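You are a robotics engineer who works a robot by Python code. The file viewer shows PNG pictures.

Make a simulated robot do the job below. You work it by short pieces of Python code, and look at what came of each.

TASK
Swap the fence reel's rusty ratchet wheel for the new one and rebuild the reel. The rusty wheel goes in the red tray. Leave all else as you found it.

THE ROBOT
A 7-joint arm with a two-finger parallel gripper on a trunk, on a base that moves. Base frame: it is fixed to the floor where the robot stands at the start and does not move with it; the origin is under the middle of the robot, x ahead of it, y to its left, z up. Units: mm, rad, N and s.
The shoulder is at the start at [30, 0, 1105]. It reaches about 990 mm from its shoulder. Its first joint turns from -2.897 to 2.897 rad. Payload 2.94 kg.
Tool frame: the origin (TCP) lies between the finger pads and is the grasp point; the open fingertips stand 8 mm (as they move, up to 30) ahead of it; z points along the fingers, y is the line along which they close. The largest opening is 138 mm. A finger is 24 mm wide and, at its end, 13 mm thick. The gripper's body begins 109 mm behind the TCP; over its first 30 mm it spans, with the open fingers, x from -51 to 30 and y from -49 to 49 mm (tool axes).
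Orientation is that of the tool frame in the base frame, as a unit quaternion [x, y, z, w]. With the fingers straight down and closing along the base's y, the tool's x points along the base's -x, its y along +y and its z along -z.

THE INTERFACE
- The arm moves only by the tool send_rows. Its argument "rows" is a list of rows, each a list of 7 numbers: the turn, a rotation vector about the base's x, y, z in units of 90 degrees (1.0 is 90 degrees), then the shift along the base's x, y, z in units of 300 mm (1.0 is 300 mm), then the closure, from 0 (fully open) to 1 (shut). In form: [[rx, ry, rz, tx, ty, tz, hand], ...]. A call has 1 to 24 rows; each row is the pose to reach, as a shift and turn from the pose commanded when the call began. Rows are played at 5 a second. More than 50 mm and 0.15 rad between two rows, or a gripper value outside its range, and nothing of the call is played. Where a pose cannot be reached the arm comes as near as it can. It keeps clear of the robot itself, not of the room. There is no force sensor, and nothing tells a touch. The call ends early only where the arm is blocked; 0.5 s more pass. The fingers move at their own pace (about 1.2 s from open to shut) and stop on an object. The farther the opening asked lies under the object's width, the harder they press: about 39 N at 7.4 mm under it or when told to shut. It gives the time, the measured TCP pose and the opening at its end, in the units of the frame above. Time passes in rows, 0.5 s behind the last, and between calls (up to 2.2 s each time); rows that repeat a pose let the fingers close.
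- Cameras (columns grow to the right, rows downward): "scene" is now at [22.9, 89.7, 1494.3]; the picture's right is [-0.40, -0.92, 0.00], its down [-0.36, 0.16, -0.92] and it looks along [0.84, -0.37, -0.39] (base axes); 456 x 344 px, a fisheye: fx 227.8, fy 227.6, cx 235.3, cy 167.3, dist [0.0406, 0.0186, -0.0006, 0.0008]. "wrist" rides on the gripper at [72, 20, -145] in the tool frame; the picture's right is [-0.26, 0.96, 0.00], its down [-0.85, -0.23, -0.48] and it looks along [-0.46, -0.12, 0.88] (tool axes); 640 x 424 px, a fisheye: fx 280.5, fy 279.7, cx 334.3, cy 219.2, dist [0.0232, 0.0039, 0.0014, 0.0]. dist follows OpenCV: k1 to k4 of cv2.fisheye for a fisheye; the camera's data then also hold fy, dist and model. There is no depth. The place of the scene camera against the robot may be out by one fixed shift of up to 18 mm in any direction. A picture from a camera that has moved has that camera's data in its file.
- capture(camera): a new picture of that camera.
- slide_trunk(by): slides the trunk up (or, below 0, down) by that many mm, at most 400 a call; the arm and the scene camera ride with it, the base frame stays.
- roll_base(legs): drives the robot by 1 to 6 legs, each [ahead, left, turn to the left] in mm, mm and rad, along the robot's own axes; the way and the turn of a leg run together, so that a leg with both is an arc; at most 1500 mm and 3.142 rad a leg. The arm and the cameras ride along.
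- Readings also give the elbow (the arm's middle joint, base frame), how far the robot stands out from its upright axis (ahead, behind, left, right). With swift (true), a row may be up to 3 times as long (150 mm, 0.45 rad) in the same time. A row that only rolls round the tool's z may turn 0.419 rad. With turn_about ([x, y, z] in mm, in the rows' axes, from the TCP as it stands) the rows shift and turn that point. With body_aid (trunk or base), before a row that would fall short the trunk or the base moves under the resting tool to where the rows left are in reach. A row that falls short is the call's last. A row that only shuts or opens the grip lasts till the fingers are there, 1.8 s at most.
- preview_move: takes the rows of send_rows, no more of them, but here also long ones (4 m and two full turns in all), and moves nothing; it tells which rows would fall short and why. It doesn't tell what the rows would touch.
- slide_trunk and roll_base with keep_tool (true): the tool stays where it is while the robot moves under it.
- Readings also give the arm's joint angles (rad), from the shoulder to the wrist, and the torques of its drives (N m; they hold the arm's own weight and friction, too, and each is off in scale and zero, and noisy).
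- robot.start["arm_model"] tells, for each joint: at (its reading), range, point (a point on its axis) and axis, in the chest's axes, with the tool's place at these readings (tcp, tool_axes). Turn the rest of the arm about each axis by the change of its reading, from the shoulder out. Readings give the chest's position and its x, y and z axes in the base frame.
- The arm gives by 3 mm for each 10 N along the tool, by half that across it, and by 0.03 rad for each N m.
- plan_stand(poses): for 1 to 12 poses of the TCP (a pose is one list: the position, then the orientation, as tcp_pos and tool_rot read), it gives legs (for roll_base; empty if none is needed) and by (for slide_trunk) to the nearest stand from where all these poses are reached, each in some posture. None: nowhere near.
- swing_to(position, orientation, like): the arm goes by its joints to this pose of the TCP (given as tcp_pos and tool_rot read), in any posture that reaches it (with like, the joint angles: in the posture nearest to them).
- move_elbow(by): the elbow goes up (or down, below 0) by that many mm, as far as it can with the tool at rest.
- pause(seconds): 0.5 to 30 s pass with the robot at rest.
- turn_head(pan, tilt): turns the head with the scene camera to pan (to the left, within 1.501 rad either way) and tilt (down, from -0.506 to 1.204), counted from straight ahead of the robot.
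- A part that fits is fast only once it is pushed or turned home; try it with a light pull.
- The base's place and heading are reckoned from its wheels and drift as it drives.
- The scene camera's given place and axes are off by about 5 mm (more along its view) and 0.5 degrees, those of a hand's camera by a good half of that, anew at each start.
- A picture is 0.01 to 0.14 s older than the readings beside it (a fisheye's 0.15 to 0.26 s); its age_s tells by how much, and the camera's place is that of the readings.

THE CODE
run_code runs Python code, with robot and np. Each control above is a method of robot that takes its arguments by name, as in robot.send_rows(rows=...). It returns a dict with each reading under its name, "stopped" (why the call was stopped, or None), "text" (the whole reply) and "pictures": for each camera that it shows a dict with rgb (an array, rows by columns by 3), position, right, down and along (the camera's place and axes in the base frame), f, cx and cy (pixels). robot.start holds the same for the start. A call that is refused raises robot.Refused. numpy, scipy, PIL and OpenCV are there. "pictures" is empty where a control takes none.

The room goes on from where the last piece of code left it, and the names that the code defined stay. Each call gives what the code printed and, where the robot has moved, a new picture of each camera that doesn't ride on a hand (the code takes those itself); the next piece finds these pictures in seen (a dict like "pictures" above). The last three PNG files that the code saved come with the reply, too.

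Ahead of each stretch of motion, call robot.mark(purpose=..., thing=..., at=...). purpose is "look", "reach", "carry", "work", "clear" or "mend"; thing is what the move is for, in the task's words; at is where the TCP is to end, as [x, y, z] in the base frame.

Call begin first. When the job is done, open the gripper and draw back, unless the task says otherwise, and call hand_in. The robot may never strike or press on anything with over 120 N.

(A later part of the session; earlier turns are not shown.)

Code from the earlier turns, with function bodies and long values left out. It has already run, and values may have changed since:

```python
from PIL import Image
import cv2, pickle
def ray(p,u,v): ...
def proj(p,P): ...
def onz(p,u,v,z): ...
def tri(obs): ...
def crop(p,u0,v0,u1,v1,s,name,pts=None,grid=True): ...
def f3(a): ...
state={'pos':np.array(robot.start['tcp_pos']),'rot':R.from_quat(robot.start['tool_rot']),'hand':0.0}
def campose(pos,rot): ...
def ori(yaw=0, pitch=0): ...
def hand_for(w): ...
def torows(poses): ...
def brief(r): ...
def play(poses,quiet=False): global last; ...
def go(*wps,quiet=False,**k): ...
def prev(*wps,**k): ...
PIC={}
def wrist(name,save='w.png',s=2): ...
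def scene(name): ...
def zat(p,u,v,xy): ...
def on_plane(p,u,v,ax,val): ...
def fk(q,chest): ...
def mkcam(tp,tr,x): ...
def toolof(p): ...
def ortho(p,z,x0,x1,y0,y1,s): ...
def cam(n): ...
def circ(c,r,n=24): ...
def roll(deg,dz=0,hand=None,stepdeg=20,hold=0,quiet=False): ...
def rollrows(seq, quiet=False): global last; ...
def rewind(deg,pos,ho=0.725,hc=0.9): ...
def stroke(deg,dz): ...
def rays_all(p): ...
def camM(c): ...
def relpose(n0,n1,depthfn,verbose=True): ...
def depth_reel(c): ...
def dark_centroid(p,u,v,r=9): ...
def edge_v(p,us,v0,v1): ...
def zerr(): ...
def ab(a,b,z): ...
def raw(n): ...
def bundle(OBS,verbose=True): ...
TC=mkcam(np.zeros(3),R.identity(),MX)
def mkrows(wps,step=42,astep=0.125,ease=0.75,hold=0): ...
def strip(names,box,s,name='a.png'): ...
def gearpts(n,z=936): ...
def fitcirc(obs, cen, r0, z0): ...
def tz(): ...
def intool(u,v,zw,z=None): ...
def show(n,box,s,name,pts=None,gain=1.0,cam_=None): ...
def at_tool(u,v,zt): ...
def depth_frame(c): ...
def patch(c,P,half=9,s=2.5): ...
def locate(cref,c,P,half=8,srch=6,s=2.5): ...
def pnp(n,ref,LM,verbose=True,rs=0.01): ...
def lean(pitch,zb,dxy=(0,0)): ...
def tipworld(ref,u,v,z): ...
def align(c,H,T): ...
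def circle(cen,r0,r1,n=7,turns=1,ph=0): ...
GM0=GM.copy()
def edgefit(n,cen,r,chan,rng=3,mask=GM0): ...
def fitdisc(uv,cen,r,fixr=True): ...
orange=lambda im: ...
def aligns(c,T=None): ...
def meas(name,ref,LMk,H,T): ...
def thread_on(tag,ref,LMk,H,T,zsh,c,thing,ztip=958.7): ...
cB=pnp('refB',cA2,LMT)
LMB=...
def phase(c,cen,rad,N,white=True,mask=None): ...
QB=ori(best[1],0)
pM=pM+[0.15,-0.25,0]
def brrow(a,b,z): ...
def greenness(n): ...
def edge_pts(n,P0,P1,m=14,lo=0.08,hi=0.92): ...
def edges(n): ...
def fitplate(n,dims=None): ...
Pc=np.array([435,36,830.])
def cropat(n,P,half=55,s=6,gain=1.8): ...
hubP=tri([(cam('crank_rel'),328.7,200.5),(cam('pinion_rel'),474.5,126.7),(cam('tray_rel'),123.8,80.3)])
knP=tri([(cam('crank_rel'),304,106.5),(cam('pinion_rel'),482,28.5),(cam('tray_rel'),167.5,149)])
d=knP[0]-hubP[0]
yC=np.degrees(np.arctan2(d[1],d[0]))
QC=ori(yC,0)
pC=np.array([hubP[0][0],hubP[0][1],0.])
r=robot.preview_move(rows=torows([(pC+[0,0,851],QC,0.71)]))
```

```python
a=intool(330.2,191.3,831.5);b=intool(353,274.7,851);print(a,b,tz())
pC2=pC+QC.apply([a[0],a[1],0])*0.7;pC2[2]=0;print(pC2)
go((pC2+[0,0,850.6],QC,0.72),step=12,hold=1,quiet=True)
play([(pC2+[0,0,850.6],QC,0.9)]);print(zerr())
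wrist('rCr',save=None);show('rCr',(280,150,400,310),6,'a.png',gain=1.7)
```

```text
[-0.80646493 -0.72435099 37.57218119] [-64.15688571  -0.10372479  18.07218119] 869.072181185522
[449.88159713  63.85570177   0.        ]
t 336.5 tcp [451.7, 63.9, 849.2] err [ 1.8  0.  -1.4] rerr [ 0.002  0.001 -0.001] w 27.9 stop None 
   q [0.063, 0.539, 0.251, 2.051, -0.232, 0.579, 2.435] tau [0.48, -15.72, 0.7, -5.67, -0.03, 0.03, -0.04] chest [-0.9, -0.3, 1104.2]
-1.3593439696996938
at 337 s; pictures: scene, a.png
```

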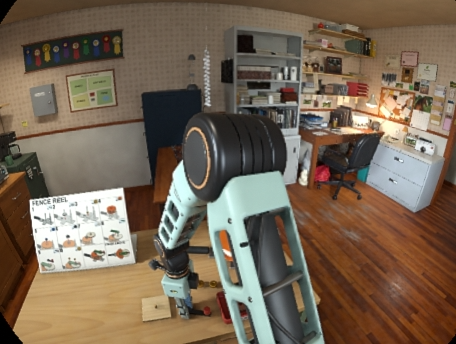

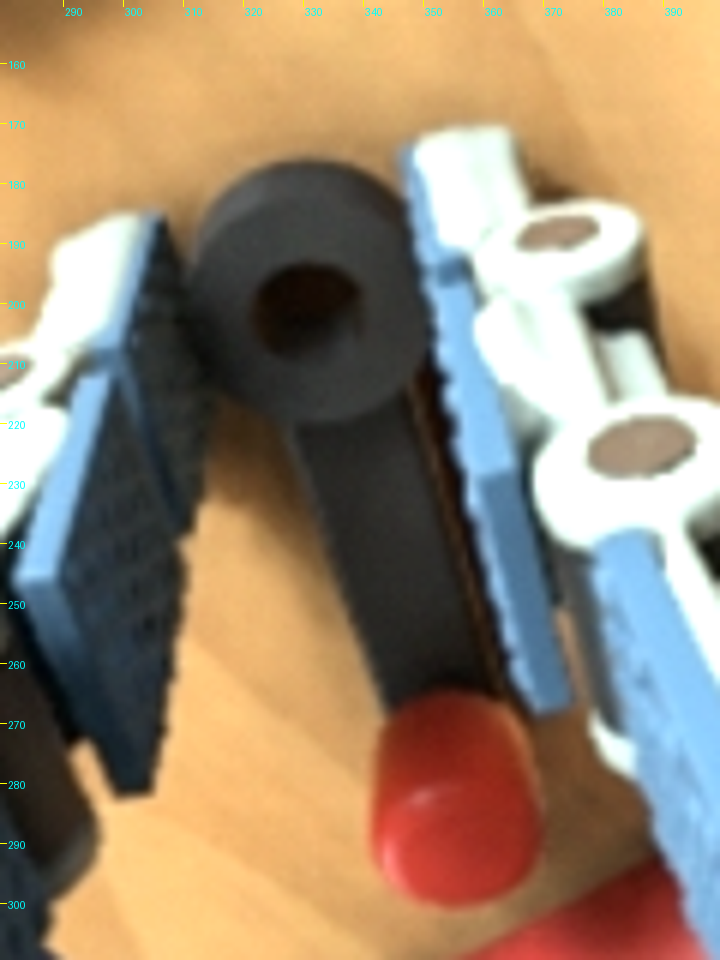

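```python
Ht=at_tool(330.6,201.2,18.5);Kn=at_tool(355.5,291.3,-1.0);H=np.array([Ht[0],Ht[1],30.3]);print(H,Kn)
best=None
for yw in np.arange(-120,-110,0.1):
    d=ori(yw,0).apply(Kn-Ht);a=np.degrees(np.arctan2(d[1],d[0]))
    if best is None or abs(a+114.8)<best[0]: best=(abs(a+114.8),yw)
QC2=ori(best[1],0);print(best)
TB2=np.array([603.97,-272.0,977.2])
pI=np.array([602.85,-273.1,0])-QC2.apply(H)*[1,1,0];h=0.9
robot.mark(purpose='carry',thing='crank',at=(pI+[0,0,980]).tolist())
go((pC2+[0,0,905],QC,h),([490,-10,990],QC2,h),([575,-205,1036],QC2,h),(pI+[-1,3,1028],QC2,h),(pI+[0,0,1014],QC2,h),hold=1)
GMb=np.zeros_like(GM0,dtype=np.uint8);cv2.fillPoly(GMb,[np.array([[305,172],[355,172],[375,305],[338,305]])],1);GM=GM0|(GMb>0)
wrist('cr_up',save='b.png');c=pnp('cr_up',cB,LMB);e,zb=align(c,H,TB2)
strip(['rCr','cr_up'],(280,150,400,310),5,'a.png')
```

```text
[ 0.01259735  0.01903953 30.3       ] [-64.04128733   0.69857671  -1.        ]
(np.float64(0.007818748197237824), np.float64(-115.40000000000026))
t 339.8 tcp [603.2, -274.6, 1013.2] err [ 0.4 -1.5 -0.8] rerr [ 0.003 -0.001 -0.   ] w 27.9 stop None 
   q [0.548, 0.824, 0.211, 0.97, -0.155, 1.36, 1.644] tau [-0.16, -22.54, 0.49, -8.71, -0.03, 0.1, 0.03] chest [-0.8, -0.3, 1104.3]
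cr_up n 9 TCP [ 603.3 -272.5 1015. ] vs read [0.1 2.1 1.8] tilt [0.0005 0.002 ] med 0.1
  offset world [0.68 0.55] tool [0.79 0.37] part bottom z 984.7
at 340 s; pictures: scene, b.png, a.png
```

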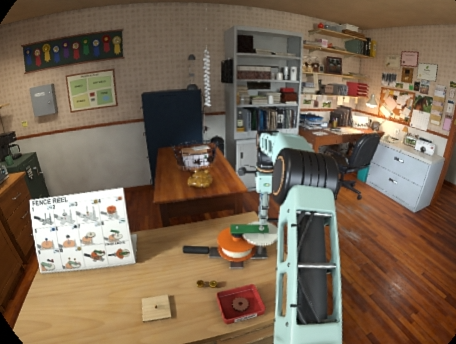

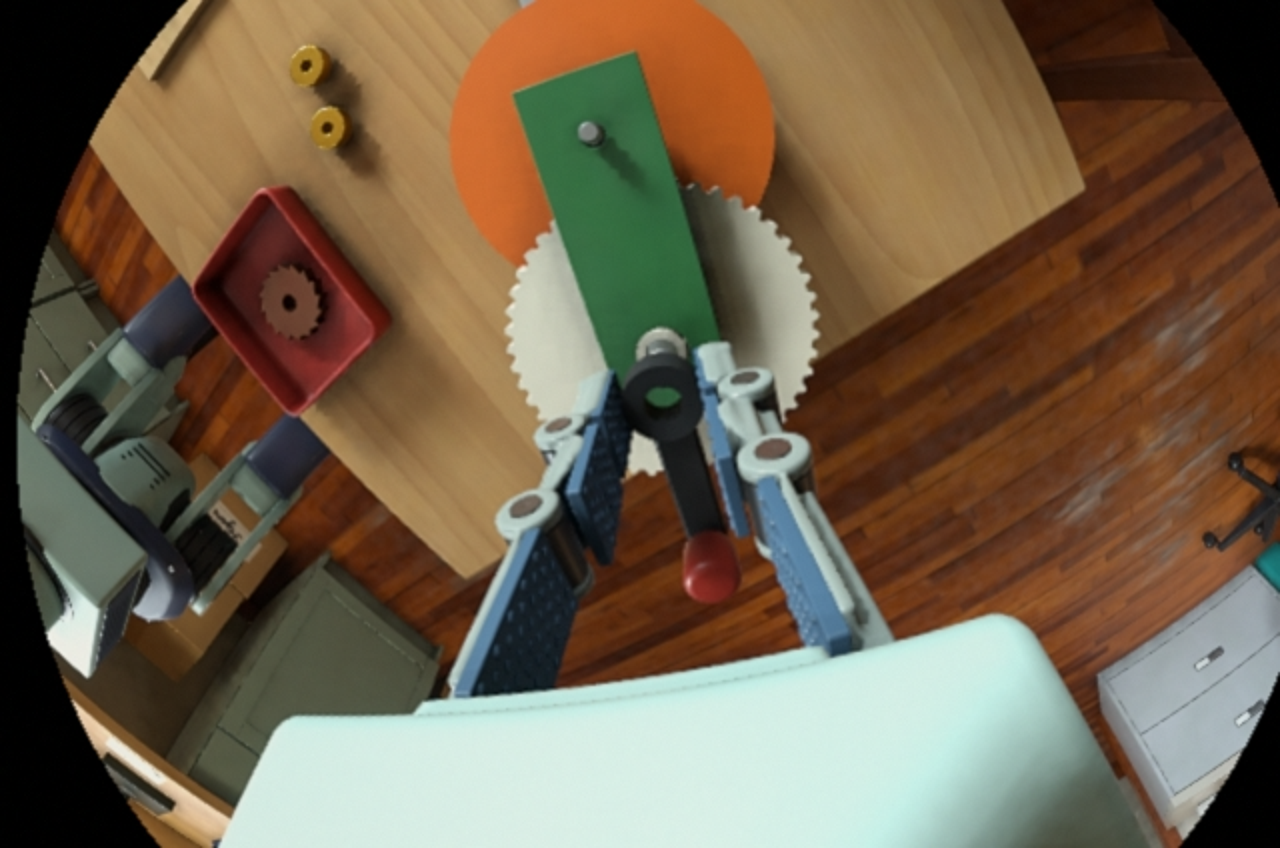

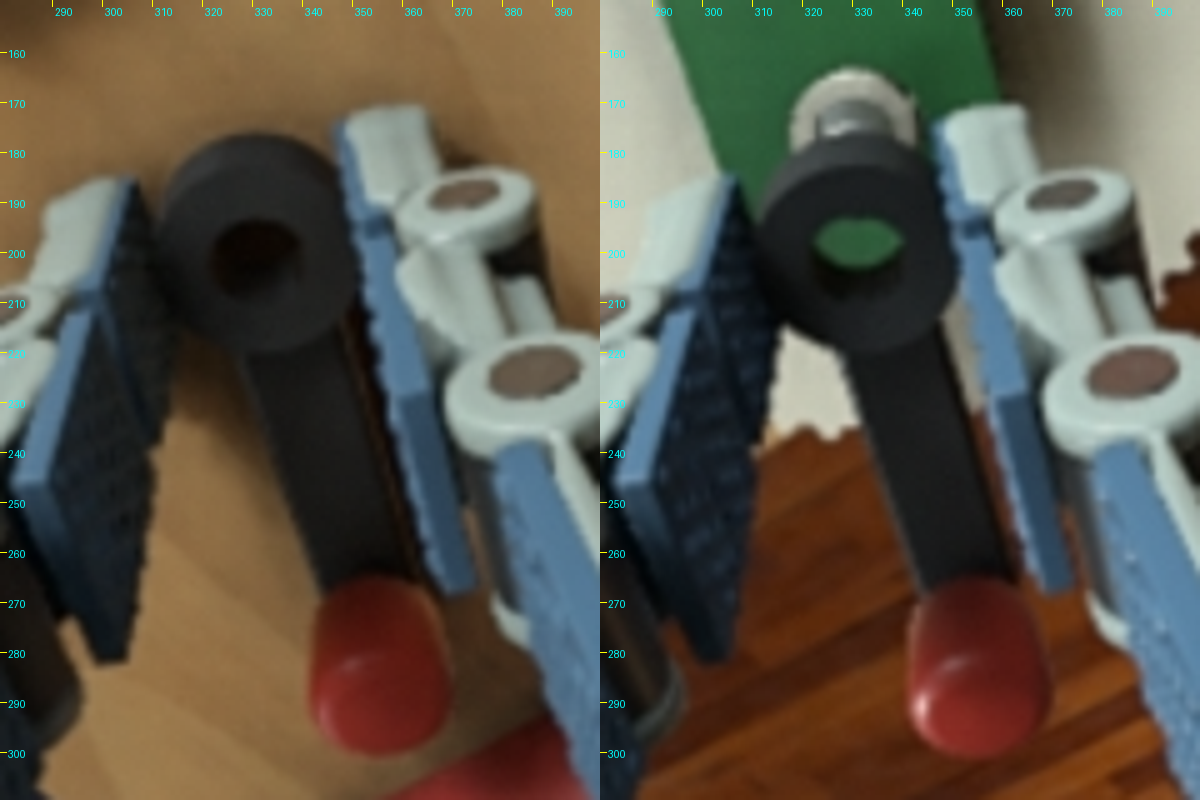

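```python
t0=last['joint torques'][1]
pI=pI+e*0.5
play([(pI+[0,0,z],QC2,h) for z in (1010,1005,1000,996.5,996.5)],quiet=True)
c,e,zb=meas('cr_1',cB,LMB,H,TB2);print(last['joint torques'][1]-t0,zerr())
zt=tz()-979.2
pts=np.vstack([proj(TC,circ(Ht,6.2,24)),proj(TC,circ([Ht[0],Ht[1],zt],4,12)),proj(TC,circ([Ht[0],Ht[1],tz()-951],10,24))])
show('cr_1',(305,165,355,225),16,'b.png',gain=1.6,pts=pts)
```

```text
offset world [-0.01 -0.35] tool [-0.32  0.14] part bottom z 968.5
-0.8500000000000014 -0.6346850783254467
at 341 s; pictures: scene, b.png
```

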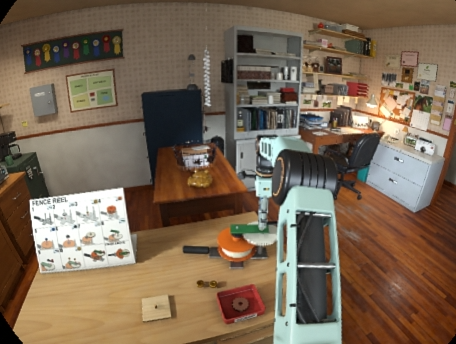

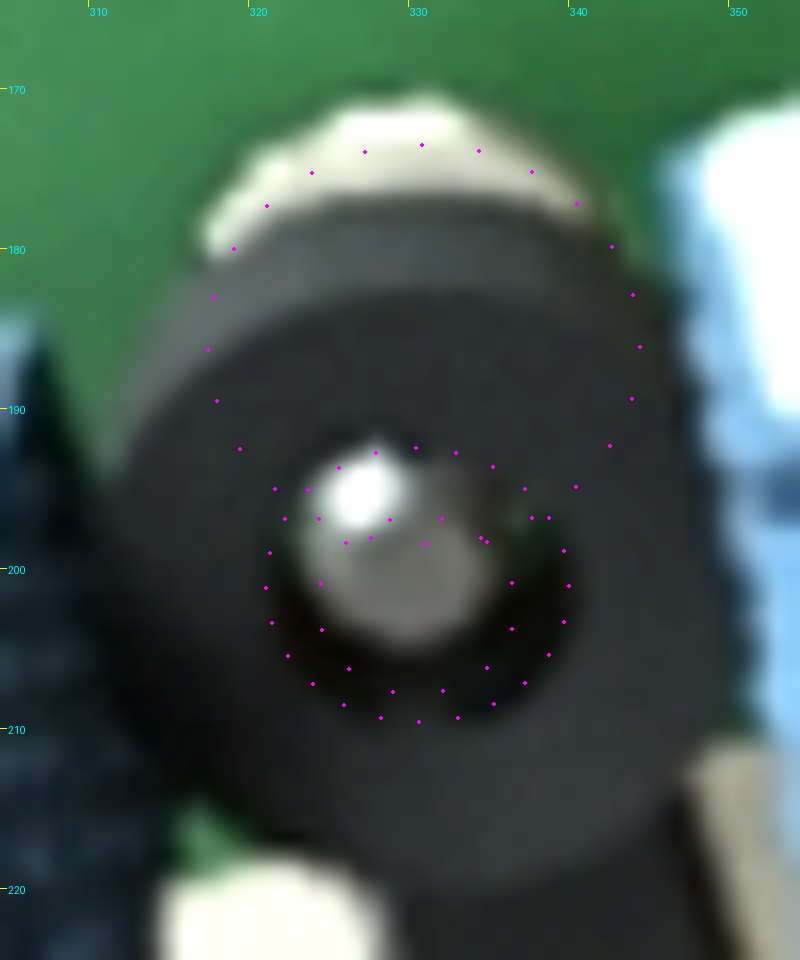

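```python
def tipfind(n,uv0,r=5.2):
    a=PIC[n]['rgb'].astype(float);u0,v0=uv0
    return uv0
Image.fromarray(np.hstack([cropat(n,np.array([640.9,-190.6,959.]),14,24,1.3) for n in ['ge_d2','cr_1']])).save('a.png')
```

```text
at 341 s; pictures: t.png, a.png
```

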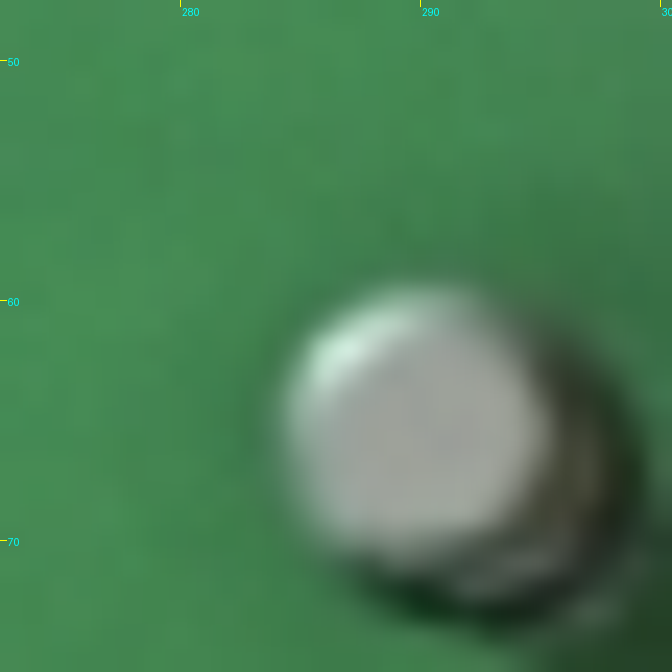

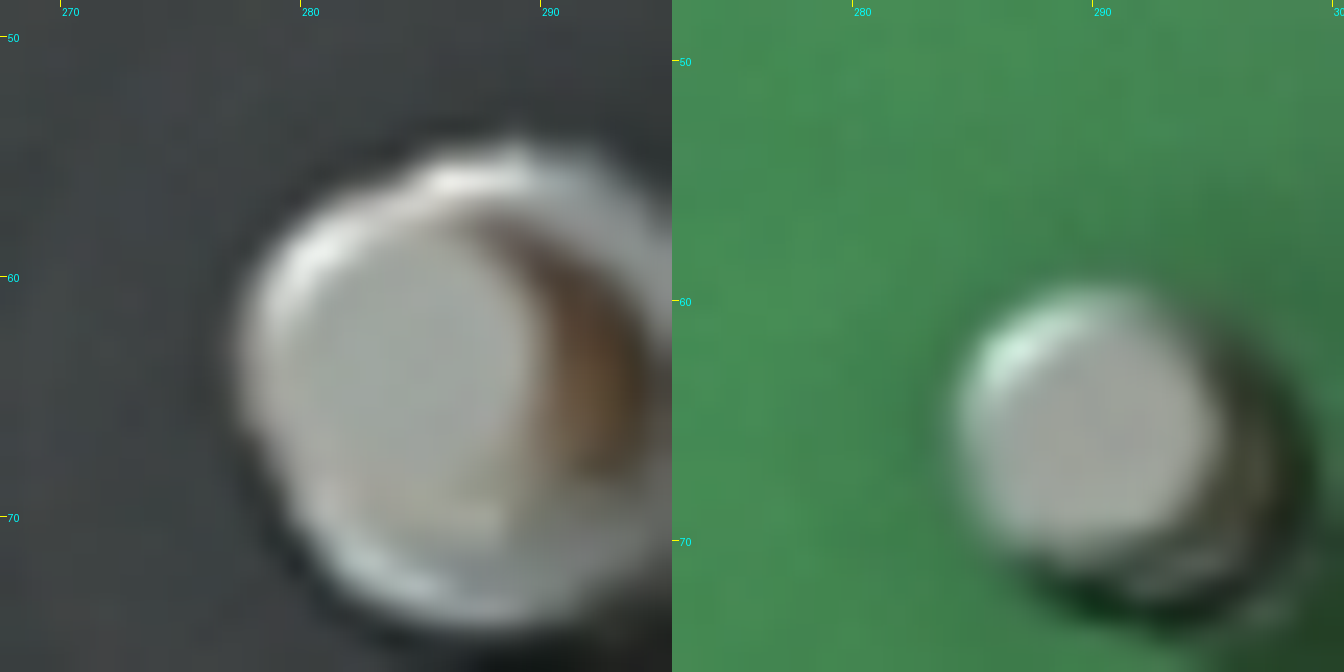

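```python
Ag=at_tool(284.6,63.3,968.2-959.5);Ac=at_tool(290.4,65.3,998.8-959.5);print(Ag,Ac)
Bg=at_tool(331,224.2,968.2-977.7);Bc=at_tool(329.6,200,998.8-977.7);print(Bg,Bc,Ag-Bg,Ac-Bc)
print(at_tool(330,201,968.2-950.5))
```

```text
[89.95312607 -0.33705474  8.7       ] [90.61264327 -1.63246204 39.3       ]
[-1.52585315  0.13699887 -9.5       ] [-0.11782289 -0.73570011 21.1       ] [91.47897922 -0.47405361 18.2       ] [90.73046617 -0.89676193 18.2       ]
[ 0.60982654 -0.21075583 17.7       ]
at 341 s; pictures: none, as the robot has not moved
```

```python
pI=pI+QC2.apply([0.85,-0.75,0]);print(pI)
play([(pI+[0,0,z],QC2,h) for z in (996,995,993.5,992,992)],quiet=True)
c,e,zb=meas('cr_2',cB,LMB,H,TB2);print(last['joint torques'][1]-t0,zerr(),tz())
zt=c['tp'][2]-977.2
pts=np.vstack([proj(TC,circ(Ht,6.2,24)),proj(TC,circ([Ht[0],Ht[1],zt],4,12)),proj(TC,circ([Ht[0],Ht[1],c['tp'][2]-950.5],10,24))])
show('cr_2',(305,165,355,225),16,'b.png',gain=1.6,pts=pts)
```

```text
[ 602.85425574 -271.7366691     0.        ]
  offset world [-0.12 -1.26] tool [-1.19  0.43] part bottom z 963.5
-0.2699999999999996 -1.3245852489712888 990.6754147510287
at 342 s; pictures: scene, b.png
```

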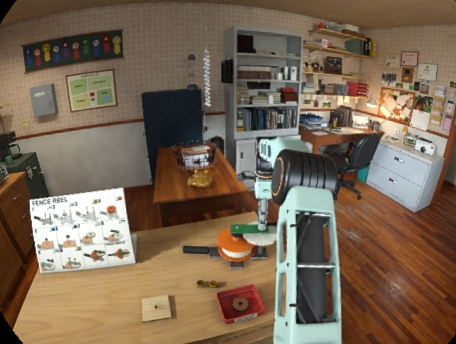

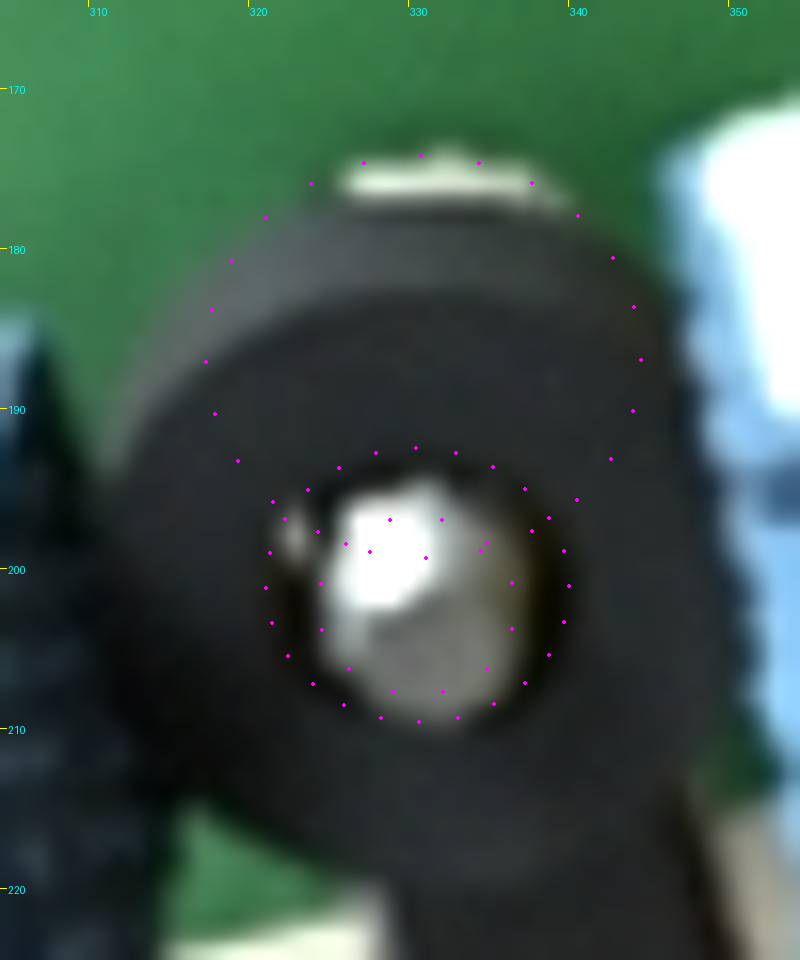

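```python
pI=pI+QC2.apply([-0.2,0.2,0])
play([(pI+[0,0,z],QC2,h) for z in (990.5,989,989)],quiet=True)
c,e,zb=meas('cr_3',cB,LMB,H,TB2);print(last['joint torques'][1]-t0,zerr(),tz())
strip(['cr_2','cr_3'],(305,165,355,225),12,'b.png')
```

```text
offset world [ 0.09 -3.26] tool [-2.9   1.49] part bottom z 960.6
-0.8000000000000007 -0.7497177357253122 988.2502822642747
at 343 s; pictures: scene, b.png
```

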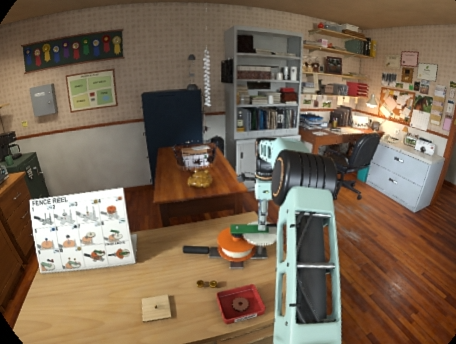

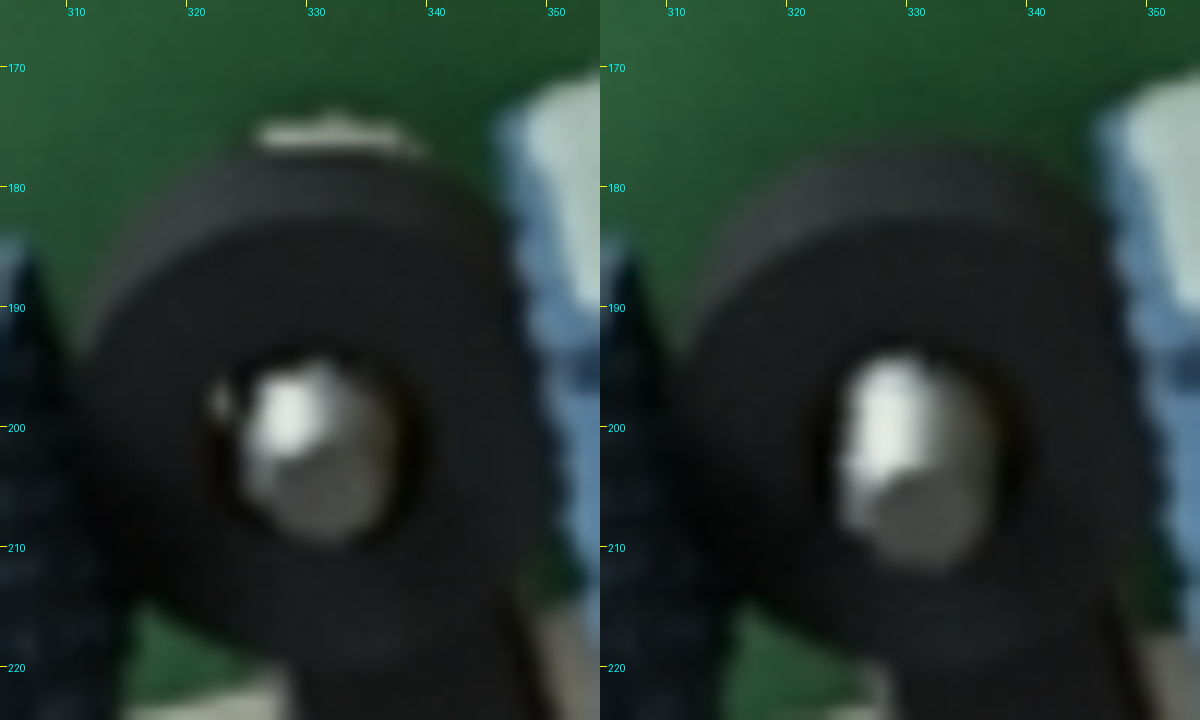

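```python
pI=pI+[0,-0.3,0]
play([(pI+[0,0,z],QC2,h) for z in (986.5,983.5,981,979,979)],quiet=True)
wrist('cr_4',save='a.png');print(last['joint torques'][1]-t0,zerr(),tz())
strip(['gCr','cr_4'],(305,165,355,230),12,'b.png')
```

```text
3.1199999999999974 3.042142716753233 982.0421427167532
at 344 s; pictures: scene, a.png, b.png
```

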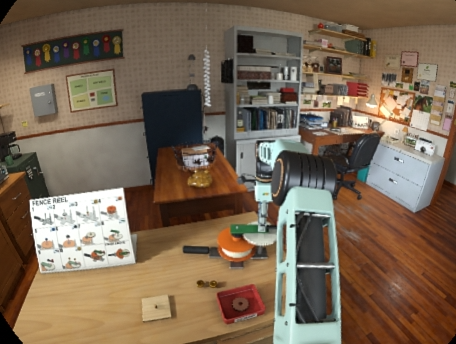

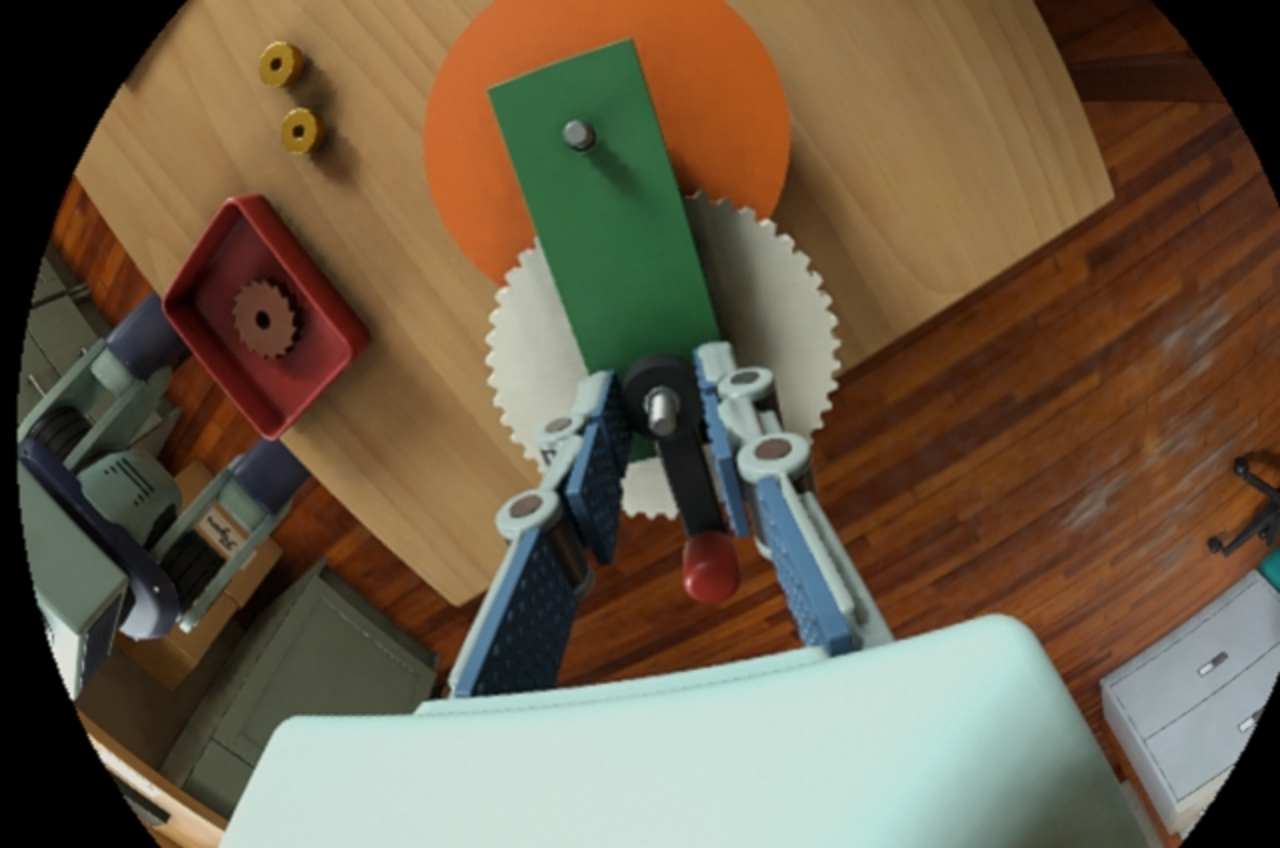

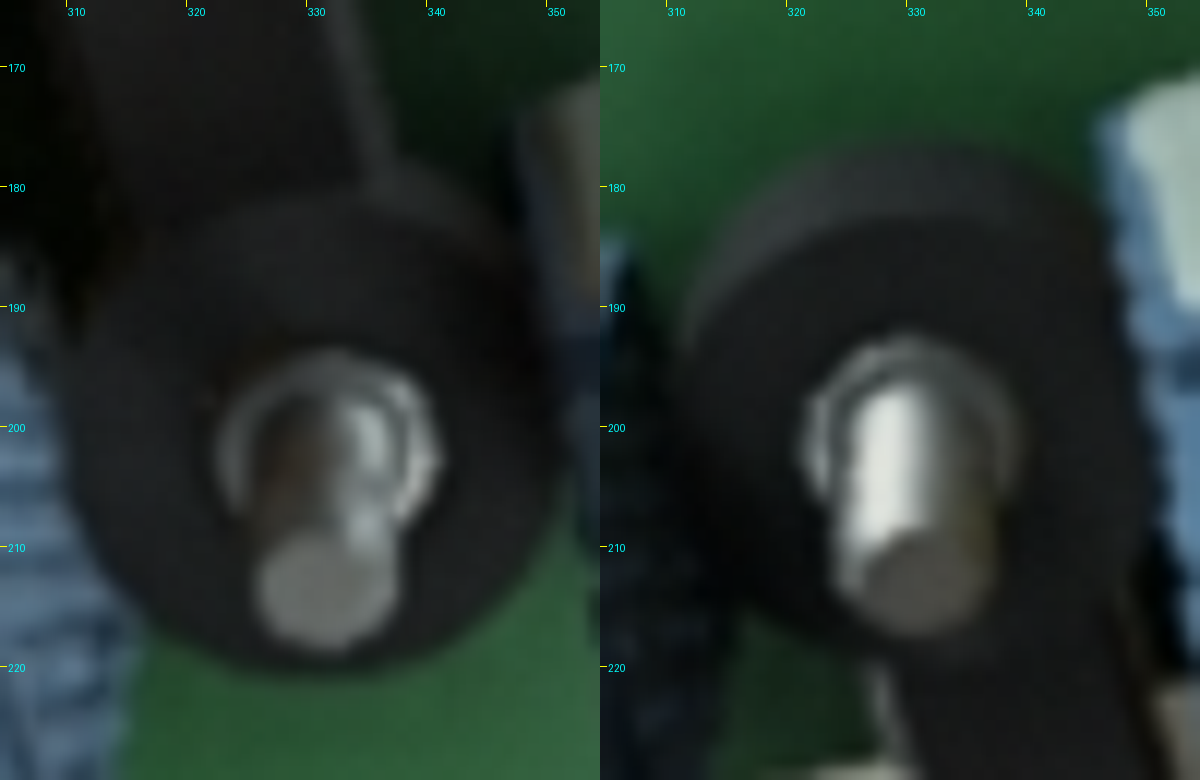

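```python
def yawof(n):
    tp,tr=toolof(PIC[n]);x=tr.apply([-1,0,0]);return tp.round(1),round(np.degrees(np.arctan2(x[1],x[0])),2)
for n in ['gA','uA1','uA2','uA3','uA4','uA5','nutA_up','nutA_low','nutA_down','gB','uB1','uB2','uB3','uB4','uB5','nutB_up','nutB_down']: print(n,yawof(n))
strip(['gA','uA4','uA5','nutA_up','nutA_down'],(300,170,362,232),5,'a.png')
strip(['gB','uB3','uB4','uB5','nutB_down'],(300,170,362,232),5,'b.png')
Image.fromarray(np.hstack([cropat(n,np.array([531,-28,833.]),55,7,1.2) for n in ['bridge_rel','rCr']])).save('c.png')
```

```text
gA (array([ 644.1, -192.3,  981.4]), np.float64(-114.62))
uA1 (array([ 641.1, -191.3,  984.2]), np.float64(-164.76))
uA2 (array([ 641.6, -192.3,  985.7]), np.float64(165.33))
uA3 (array([ 641. , -191.1,  986. ]), np.float64(165.6))
uA4 (array([ 641.3, -191.2,  987.4]), np.float64(165.29))
uA5 (array([ 641.4, -191.7,  992.1]), np.float64(165.23))
nutA_up (array([ 642.5, -192.3, 1008. ]), np.float64(165.41))
nutA_low (array([521.8, -50.3, 862.7]), np.float64(65.65))
nutA_down (array([520.6, -49.2, 852.9]), np.float64(65.22))
gB (array([ 603.6, -272.5,  995.8]), np.float64(-159.88))
uB1 (array([ 605.1, -272.9,  996.2]), np.float64(170.39))
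uB2 (array([ 604. , -274.5,  998.4]), np.float64(140.38))
uB3 (array([ 603.4, -273.9,  998.6]), np.float64(140.06))
uB4 (array([ 604.1, -273.3, 1000.8]), np.float64(140.25))
uB5 (array([ 603.1, -273.5, 1005.2]), np.float64(140.07))
nutB_up (array([ 603.7, -274.1, 1019.2]), np.float64(140.16))
nutB_down (array([541. ,  -8.3, 851.7]), np.float64(65.45))
at 344 s; pictures: b.png, t.png, c.png
```

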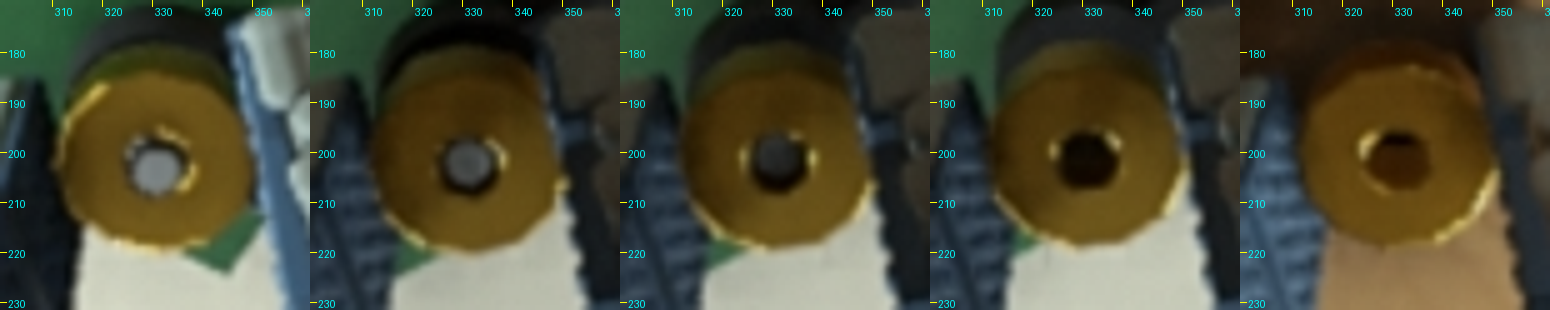

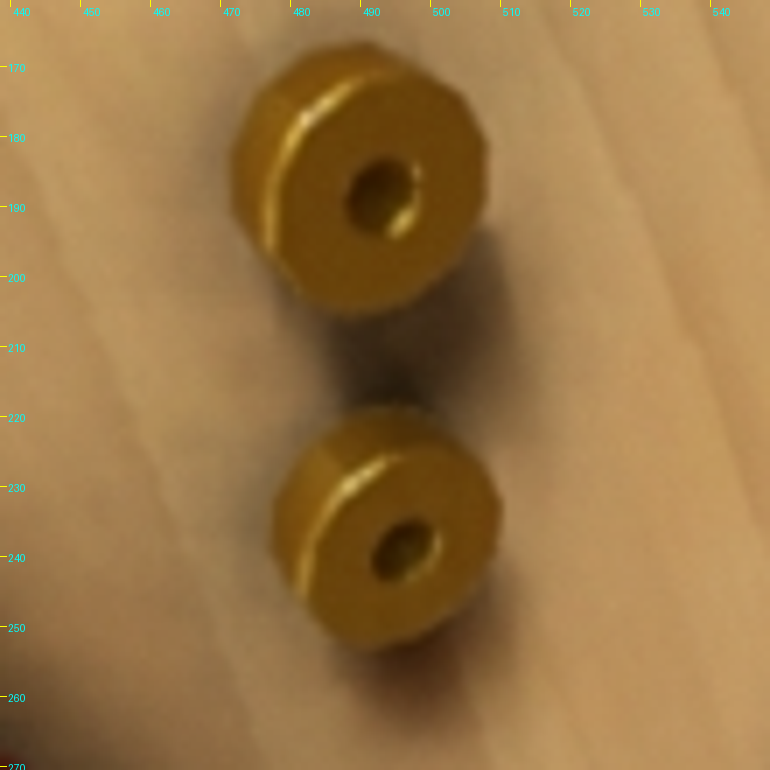

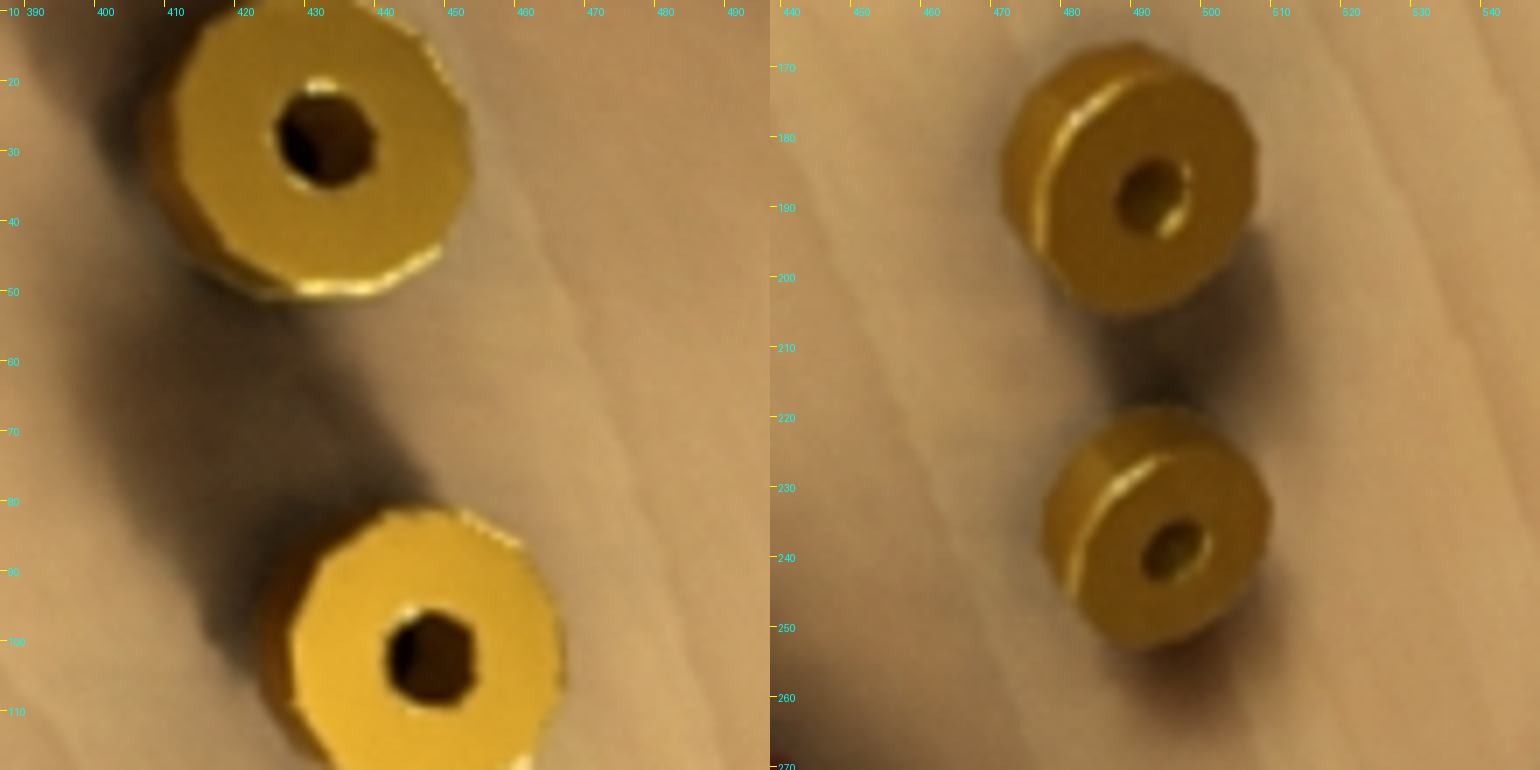

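```python
def flow(wps,deg,a0=0.0,a1=1.0,hold=1,step=40):
    # translate along wps while rolling by deg about z between fractions a0..a1 of the rows
    while True:
        P=mkrows([(w[0],None,w[1]) for w in wps],step=step);n=len(P)
        f=np.clip((np.arange(1,n+1)/n-a0)/(a1-a0),0,1)
        if np.abs(np.diff(np.r_[0,f*deg])).max()<=21: break
        step*=0.92
    seq=[(deg*f[i],P[i][0],P[i][2]) for i in range(n)];seq+= [seq[-1]]*hold
    assert len(seq)<=24
    return rollrows(seq)
def curyaw():
    x=state['rot'].apply([-1,0,0]);return np.degrees(np.arctan2(x[1],x[0]))
nA=tri([(cam('bridge_rel'),433,28.3),(cam('rCr'),496,239)]);nB=tri([(cam('bridge_rel'),448.3,102.5),(cam('rCr'),493.3,188.5)]);print(nA,nB,curyaw())
robot.mark(purpose='clear',thing='crank',at=(pI+[0,0,1020]).tolist())
play([(pI+[0,0,981],QC2,0.9),(pI+[0,0,981.5],QC2,0.72)],quiet=True)
wrist('cr_rel',save=None)
pN=np.array([521.3,-49.0,0])
robot.mark(purpose='reach',thing='thumb nut',at=(pN+[0,0,852]).tolist())
flow([(pI+[0,0,1012],0.72),([590,-235,1032],0.72),([535,-90,980],0.72),(pN+[1,-2,912],0.72),(pN+[0,0,872],0.72)],65.3-curyaw(),a0=0.15,a1=0.88)
wrist('rNA0',save='b.png');show('rNA0',(290,150,380,230),8,'a.png',gain=1.3)
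```

```text
(array([522.2, -48.5, 831.9]), [[-0.1, 0.1], [-0.0, 0.1]]) (array([541.1,  -7.3, 832.6]), [[-0.1, 0.1], [-0.1, 0.1]]) -115.40000000000025
Traceback (most recent call last):
  File "code155", line 19, in <module>
    flow([(pI+[0,0,1012],0.72),([590,-235,1032],0.72),([535,-90,980],0.72),(pN+[1,-2,912],0.72),(pN+[0,0,872],0.72)],65.3-curyaw(),a0=0.15,a1=0.88)
    ~~~~^^^^^^^^^^^^^^^^^^^^^^^^^^^^^^^^^^^^^^^^^^^^^^^^^^^^^^^^^^^^^^^^^^^^^^^^^^^^^^^^^^^^^^^^^^^^^^^^^^^^^^^^^^^^^^^^^^^^^^^^^^^^^^^^^^^^^^^^^^^
  File "code155", line 10, in flow
    return rollrows(seq)
  File "code25", line 7, in rollrows
    r=robot.send_rows(rows=rows);last=r;LOG.append({k:v for k,v in r.items() if k!='pictures'})
Refused: row 3 steps farther than a row can; nothing moved
at 345 s; pictures: scene
```

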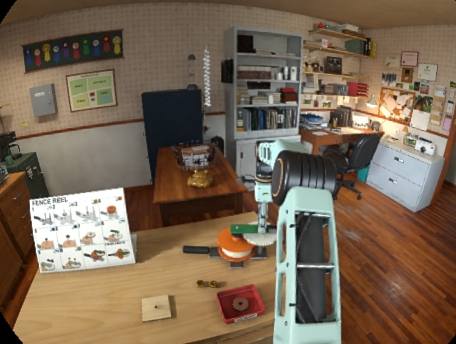

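```python
show('cr_rel',(60,0,400,320),3,'a.png')
for uv in [(122,98),(131,99),(184,168),(137,219),(82,152)]:
    print([onz(cam('cr_rel'),*uv,z).round(0).tolist() for z in (845,860)])
print(state['pos'],state['hand'],last['grip_width'])
```

```text
[[475.0, -51.0, 845.0], [485.0, -59.0, 860.0]]
[[483.0, -62.0, 845.0], [492.0, -71.0, 860.0]]
[[469.0, -168.0, 845.0], [479.0, -171.0, 860.0]]
[[354.0, -156.0, 845.0], [370.0, -159.0, 860.0]]
[[368.0, -33.0, 845.0], [383.0, -42.0, 860.0]]
[ 602.94913577 -272.30312319  981.5       ] 0.72 38.8
at 345 s; pictures: a.png
```

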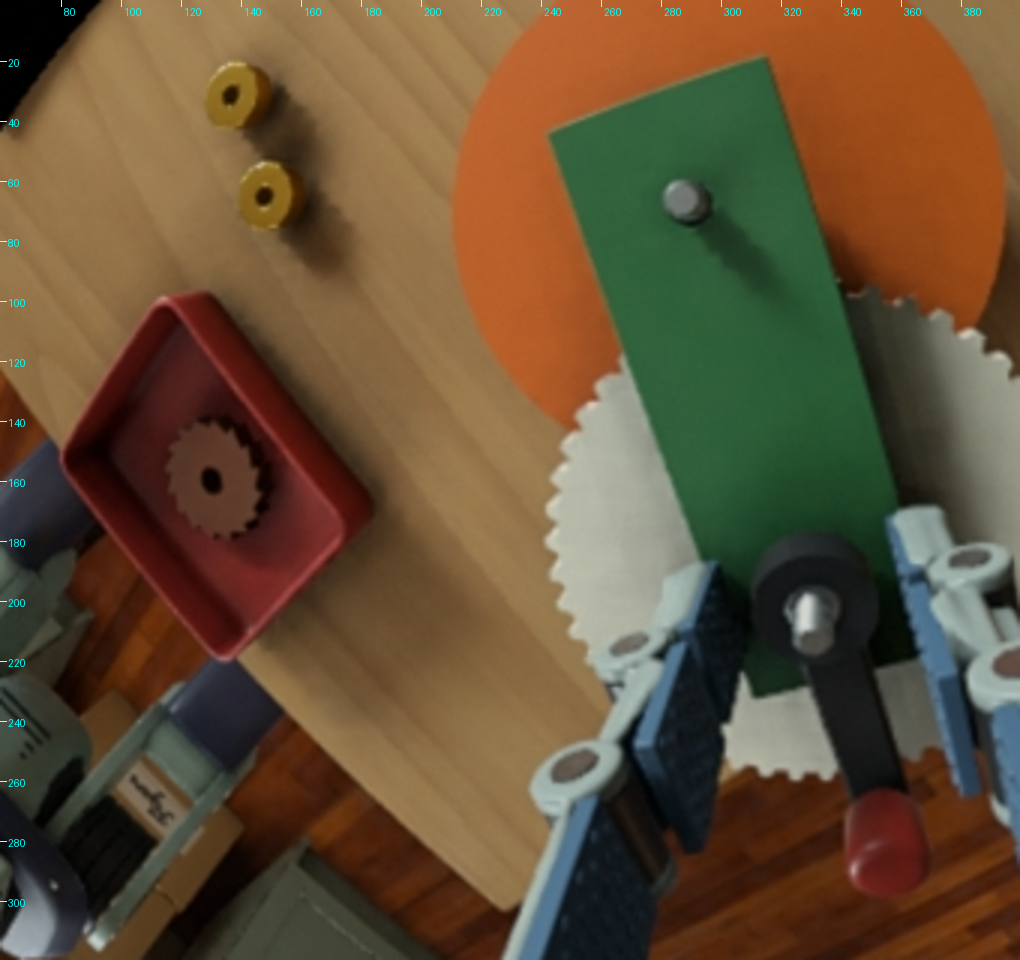

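```python
pN=np.array([521.9,-48.6,0]);QN=ori(35.3,0)
robot.mark(purpose='reach',thing='thumb nut',at=(pN+[0,0,852]).tolist())
go((pI+[0,0,1012],ori(-105),0.72),([590,-235,1032],ori(-75),0.72),([537,-95,982],ori(-5),0.72),(pN+[1,-2,912],ori(26),0.72),(pN+[0,0,872],QN,0.72),astep=0.138,hold=1)
wrist('rNA0',save='b.png');show('rNA0',(290,150,380,230),8,'a.png',gain=1.3)
```

```text
t 349.0 tcp [523.1, -50.4, 872.1] err [ 1.2 -1.8  0.1] rerr [ 0.001  0.003 -0.002] w 38.8 stop None 
   q [0.637, 0.742, 0.721, 1.789, -0.63, 0.859, -0.229] tau [-0.3, -17.34, 3.42, -5.65, -0.1, -0.04, 0.04] chest [-0.3, 0.6, 1105.3]
at 349 s; pictures: scene, b.png, a.png
```

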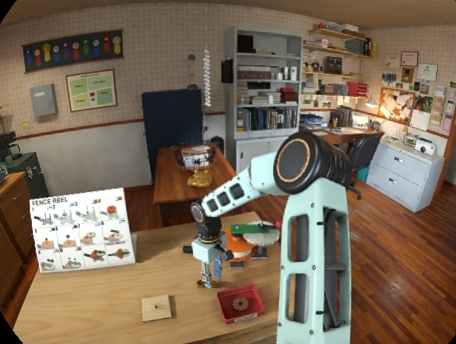

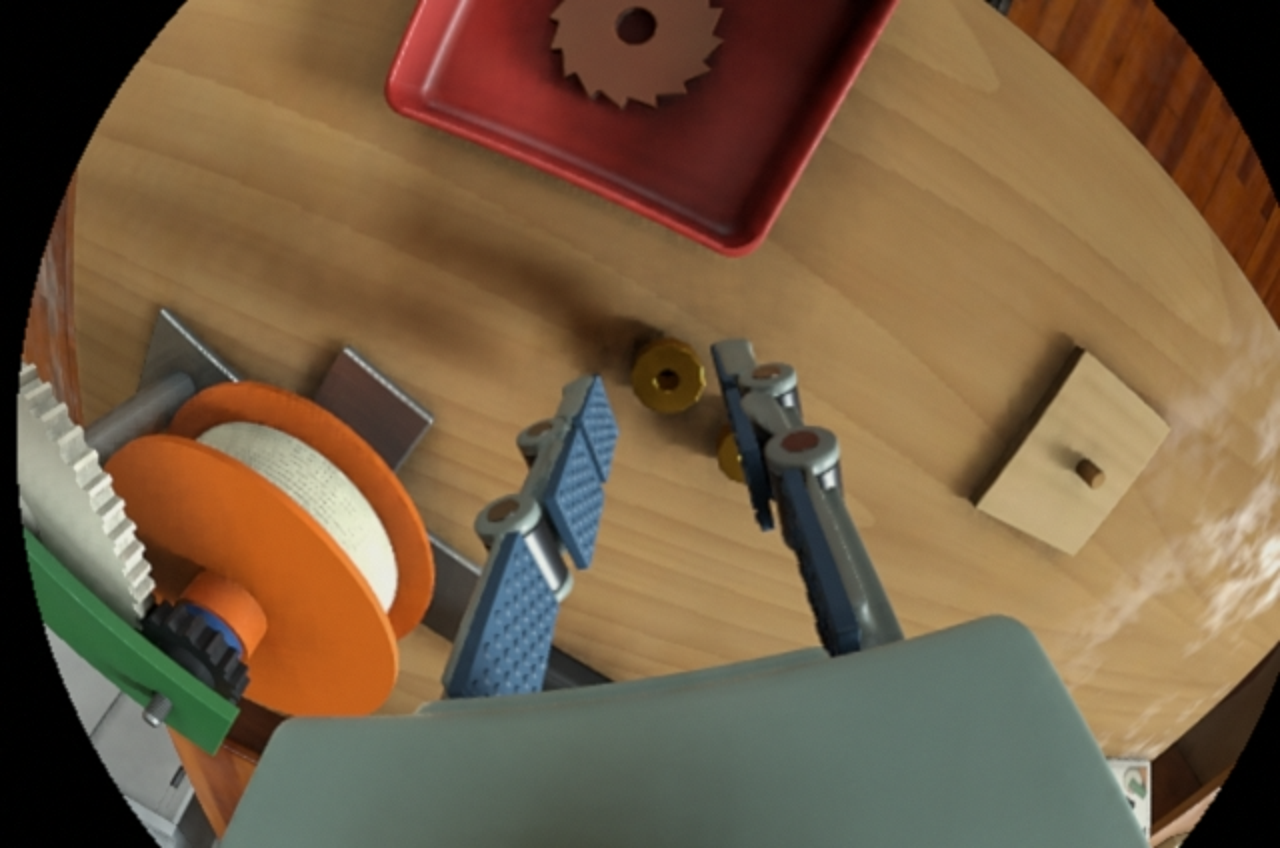

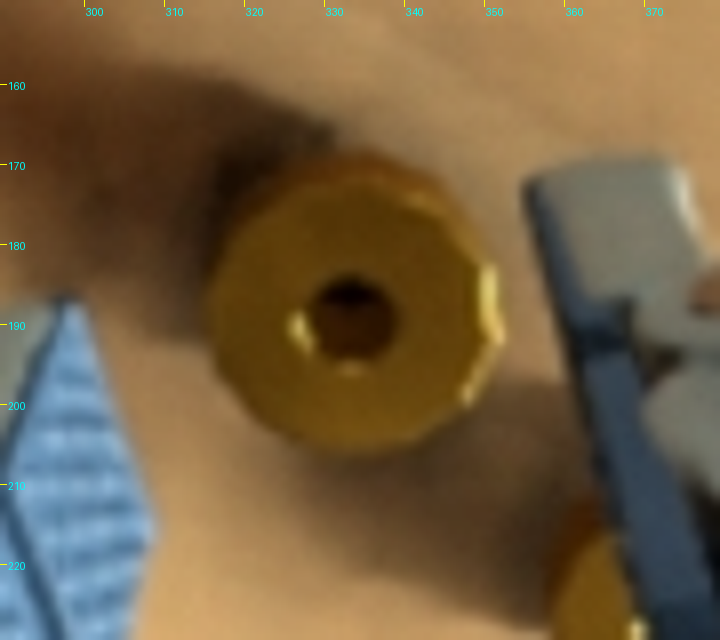

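```python
a=intool(333.5,189.3,832.2);print(a)
pN2=pN+QN.apply([a[0],a[1],0])*0.7;pN2[2]=0;print(pN2)
go((pN2+[0,0,851.5],QN,0.72),step=12,hold=1)
wrist('rNA1',save=None);show('rNA1',(290,160,380,240),8,'a.png',gain=1.3,pts=proj(TC,circ([0,0,tz()-832.2],13.2,24)));print(tz())
```

```text
[-1.01550023  1.66848099 40.30044481]
[521.80525042 -47.23603278   0.        ]
t 349.9 tcp [522.5, -47.9, 851.9] err [ 0.7 -0.7  0.4] rerr [ 0.001  0.003 -0.005] w 38.8 stop None 
   q [0.611, 0.777, 0.689, 1.794, -0.656, 0.819, -0.204] tau [-0.31, -18.05, 3.53, -5.52, -0.09, -0.04, 0.05] chest [-0.2, 0.6, 1105.3]
851.5711529806906
at 350 s; pictures: scene, a.png
```

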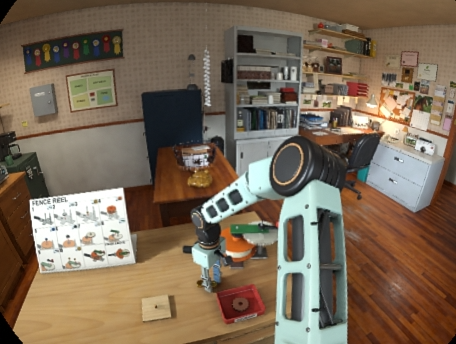

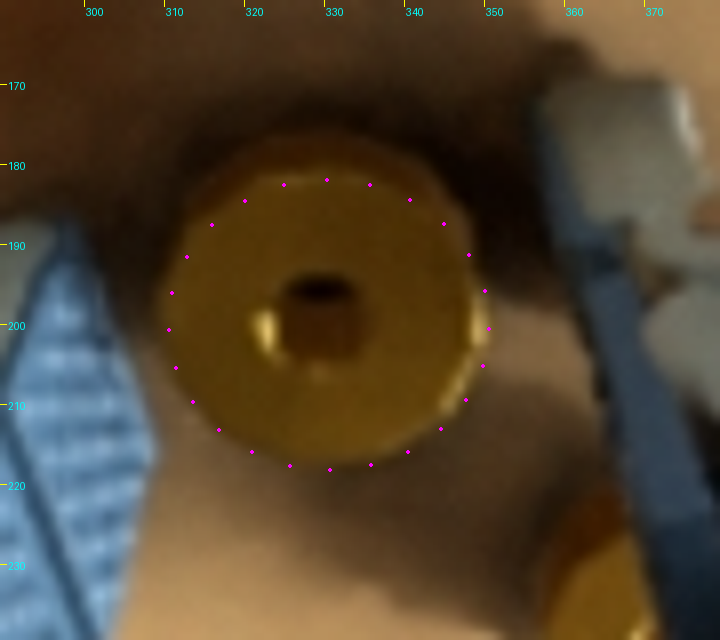

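```python
h=0.9
play([(pN2+[0,0,851.5],QN,h)]);wrist('rNA',save=None)
QA=ori(165.3,0);pA=np.array([640.7,-190.9,0])
robot.mark(purpose='carry',thing='thumb nut',at=(pA+[0,0,989]).tolist())
go((pN2+[0,0,900],ori(45),h),([555,-88,995],ori(92),h),([622,-168,1048],ori(148),h),(pA+[0,0,1038],QA,h),astep=0.138,hold=1)
wrist('na_up',save='b.png');show('na_up',(290,140,380,230),8,'a.png',gain=1.3,pts=np.vstack([proj(TC,circ([0,0,tz()-959.7],4,12)),proj(TC,circ([0,0,19.4],13.2,24))]));print(tz(),last["joints allow a turn about the tool's z of"])
```

```text
t 350.7 tcp [522.6, -47.8, 851.9] err [ 0.8 -0.6  0.4] rerr [-0.001  0.002 -0.   ] w 27.1 stop None 
   q [0.611, 0.777, 0.689, 1.794, -0.656, 0.819, -0.209] tau [0.13, -17.84, 3.77, -5.66, -0.04, 0.07, 0.0] chest [-0.2, 0.6, 1105.3]
t 354.7 tcp [642.2, -191.5, 1038.1] err [ 1.5 -0.6  0.1] rerr [ 0.004 -0.002 -0.002] w 27.1 stop None 
   q [0.717, 1.047, 1.145, 0.878, -0.908, 1.613, -2.824] tau [0.01, -22.3, 4.87, -5.53, -0.07, -0.07, 0.03] chest [-0.2, 0.6, 1105.9]
1038.1588468353002 [6.109, -0.175]
at 355 s; pictures: scene, b.png, a.png
```

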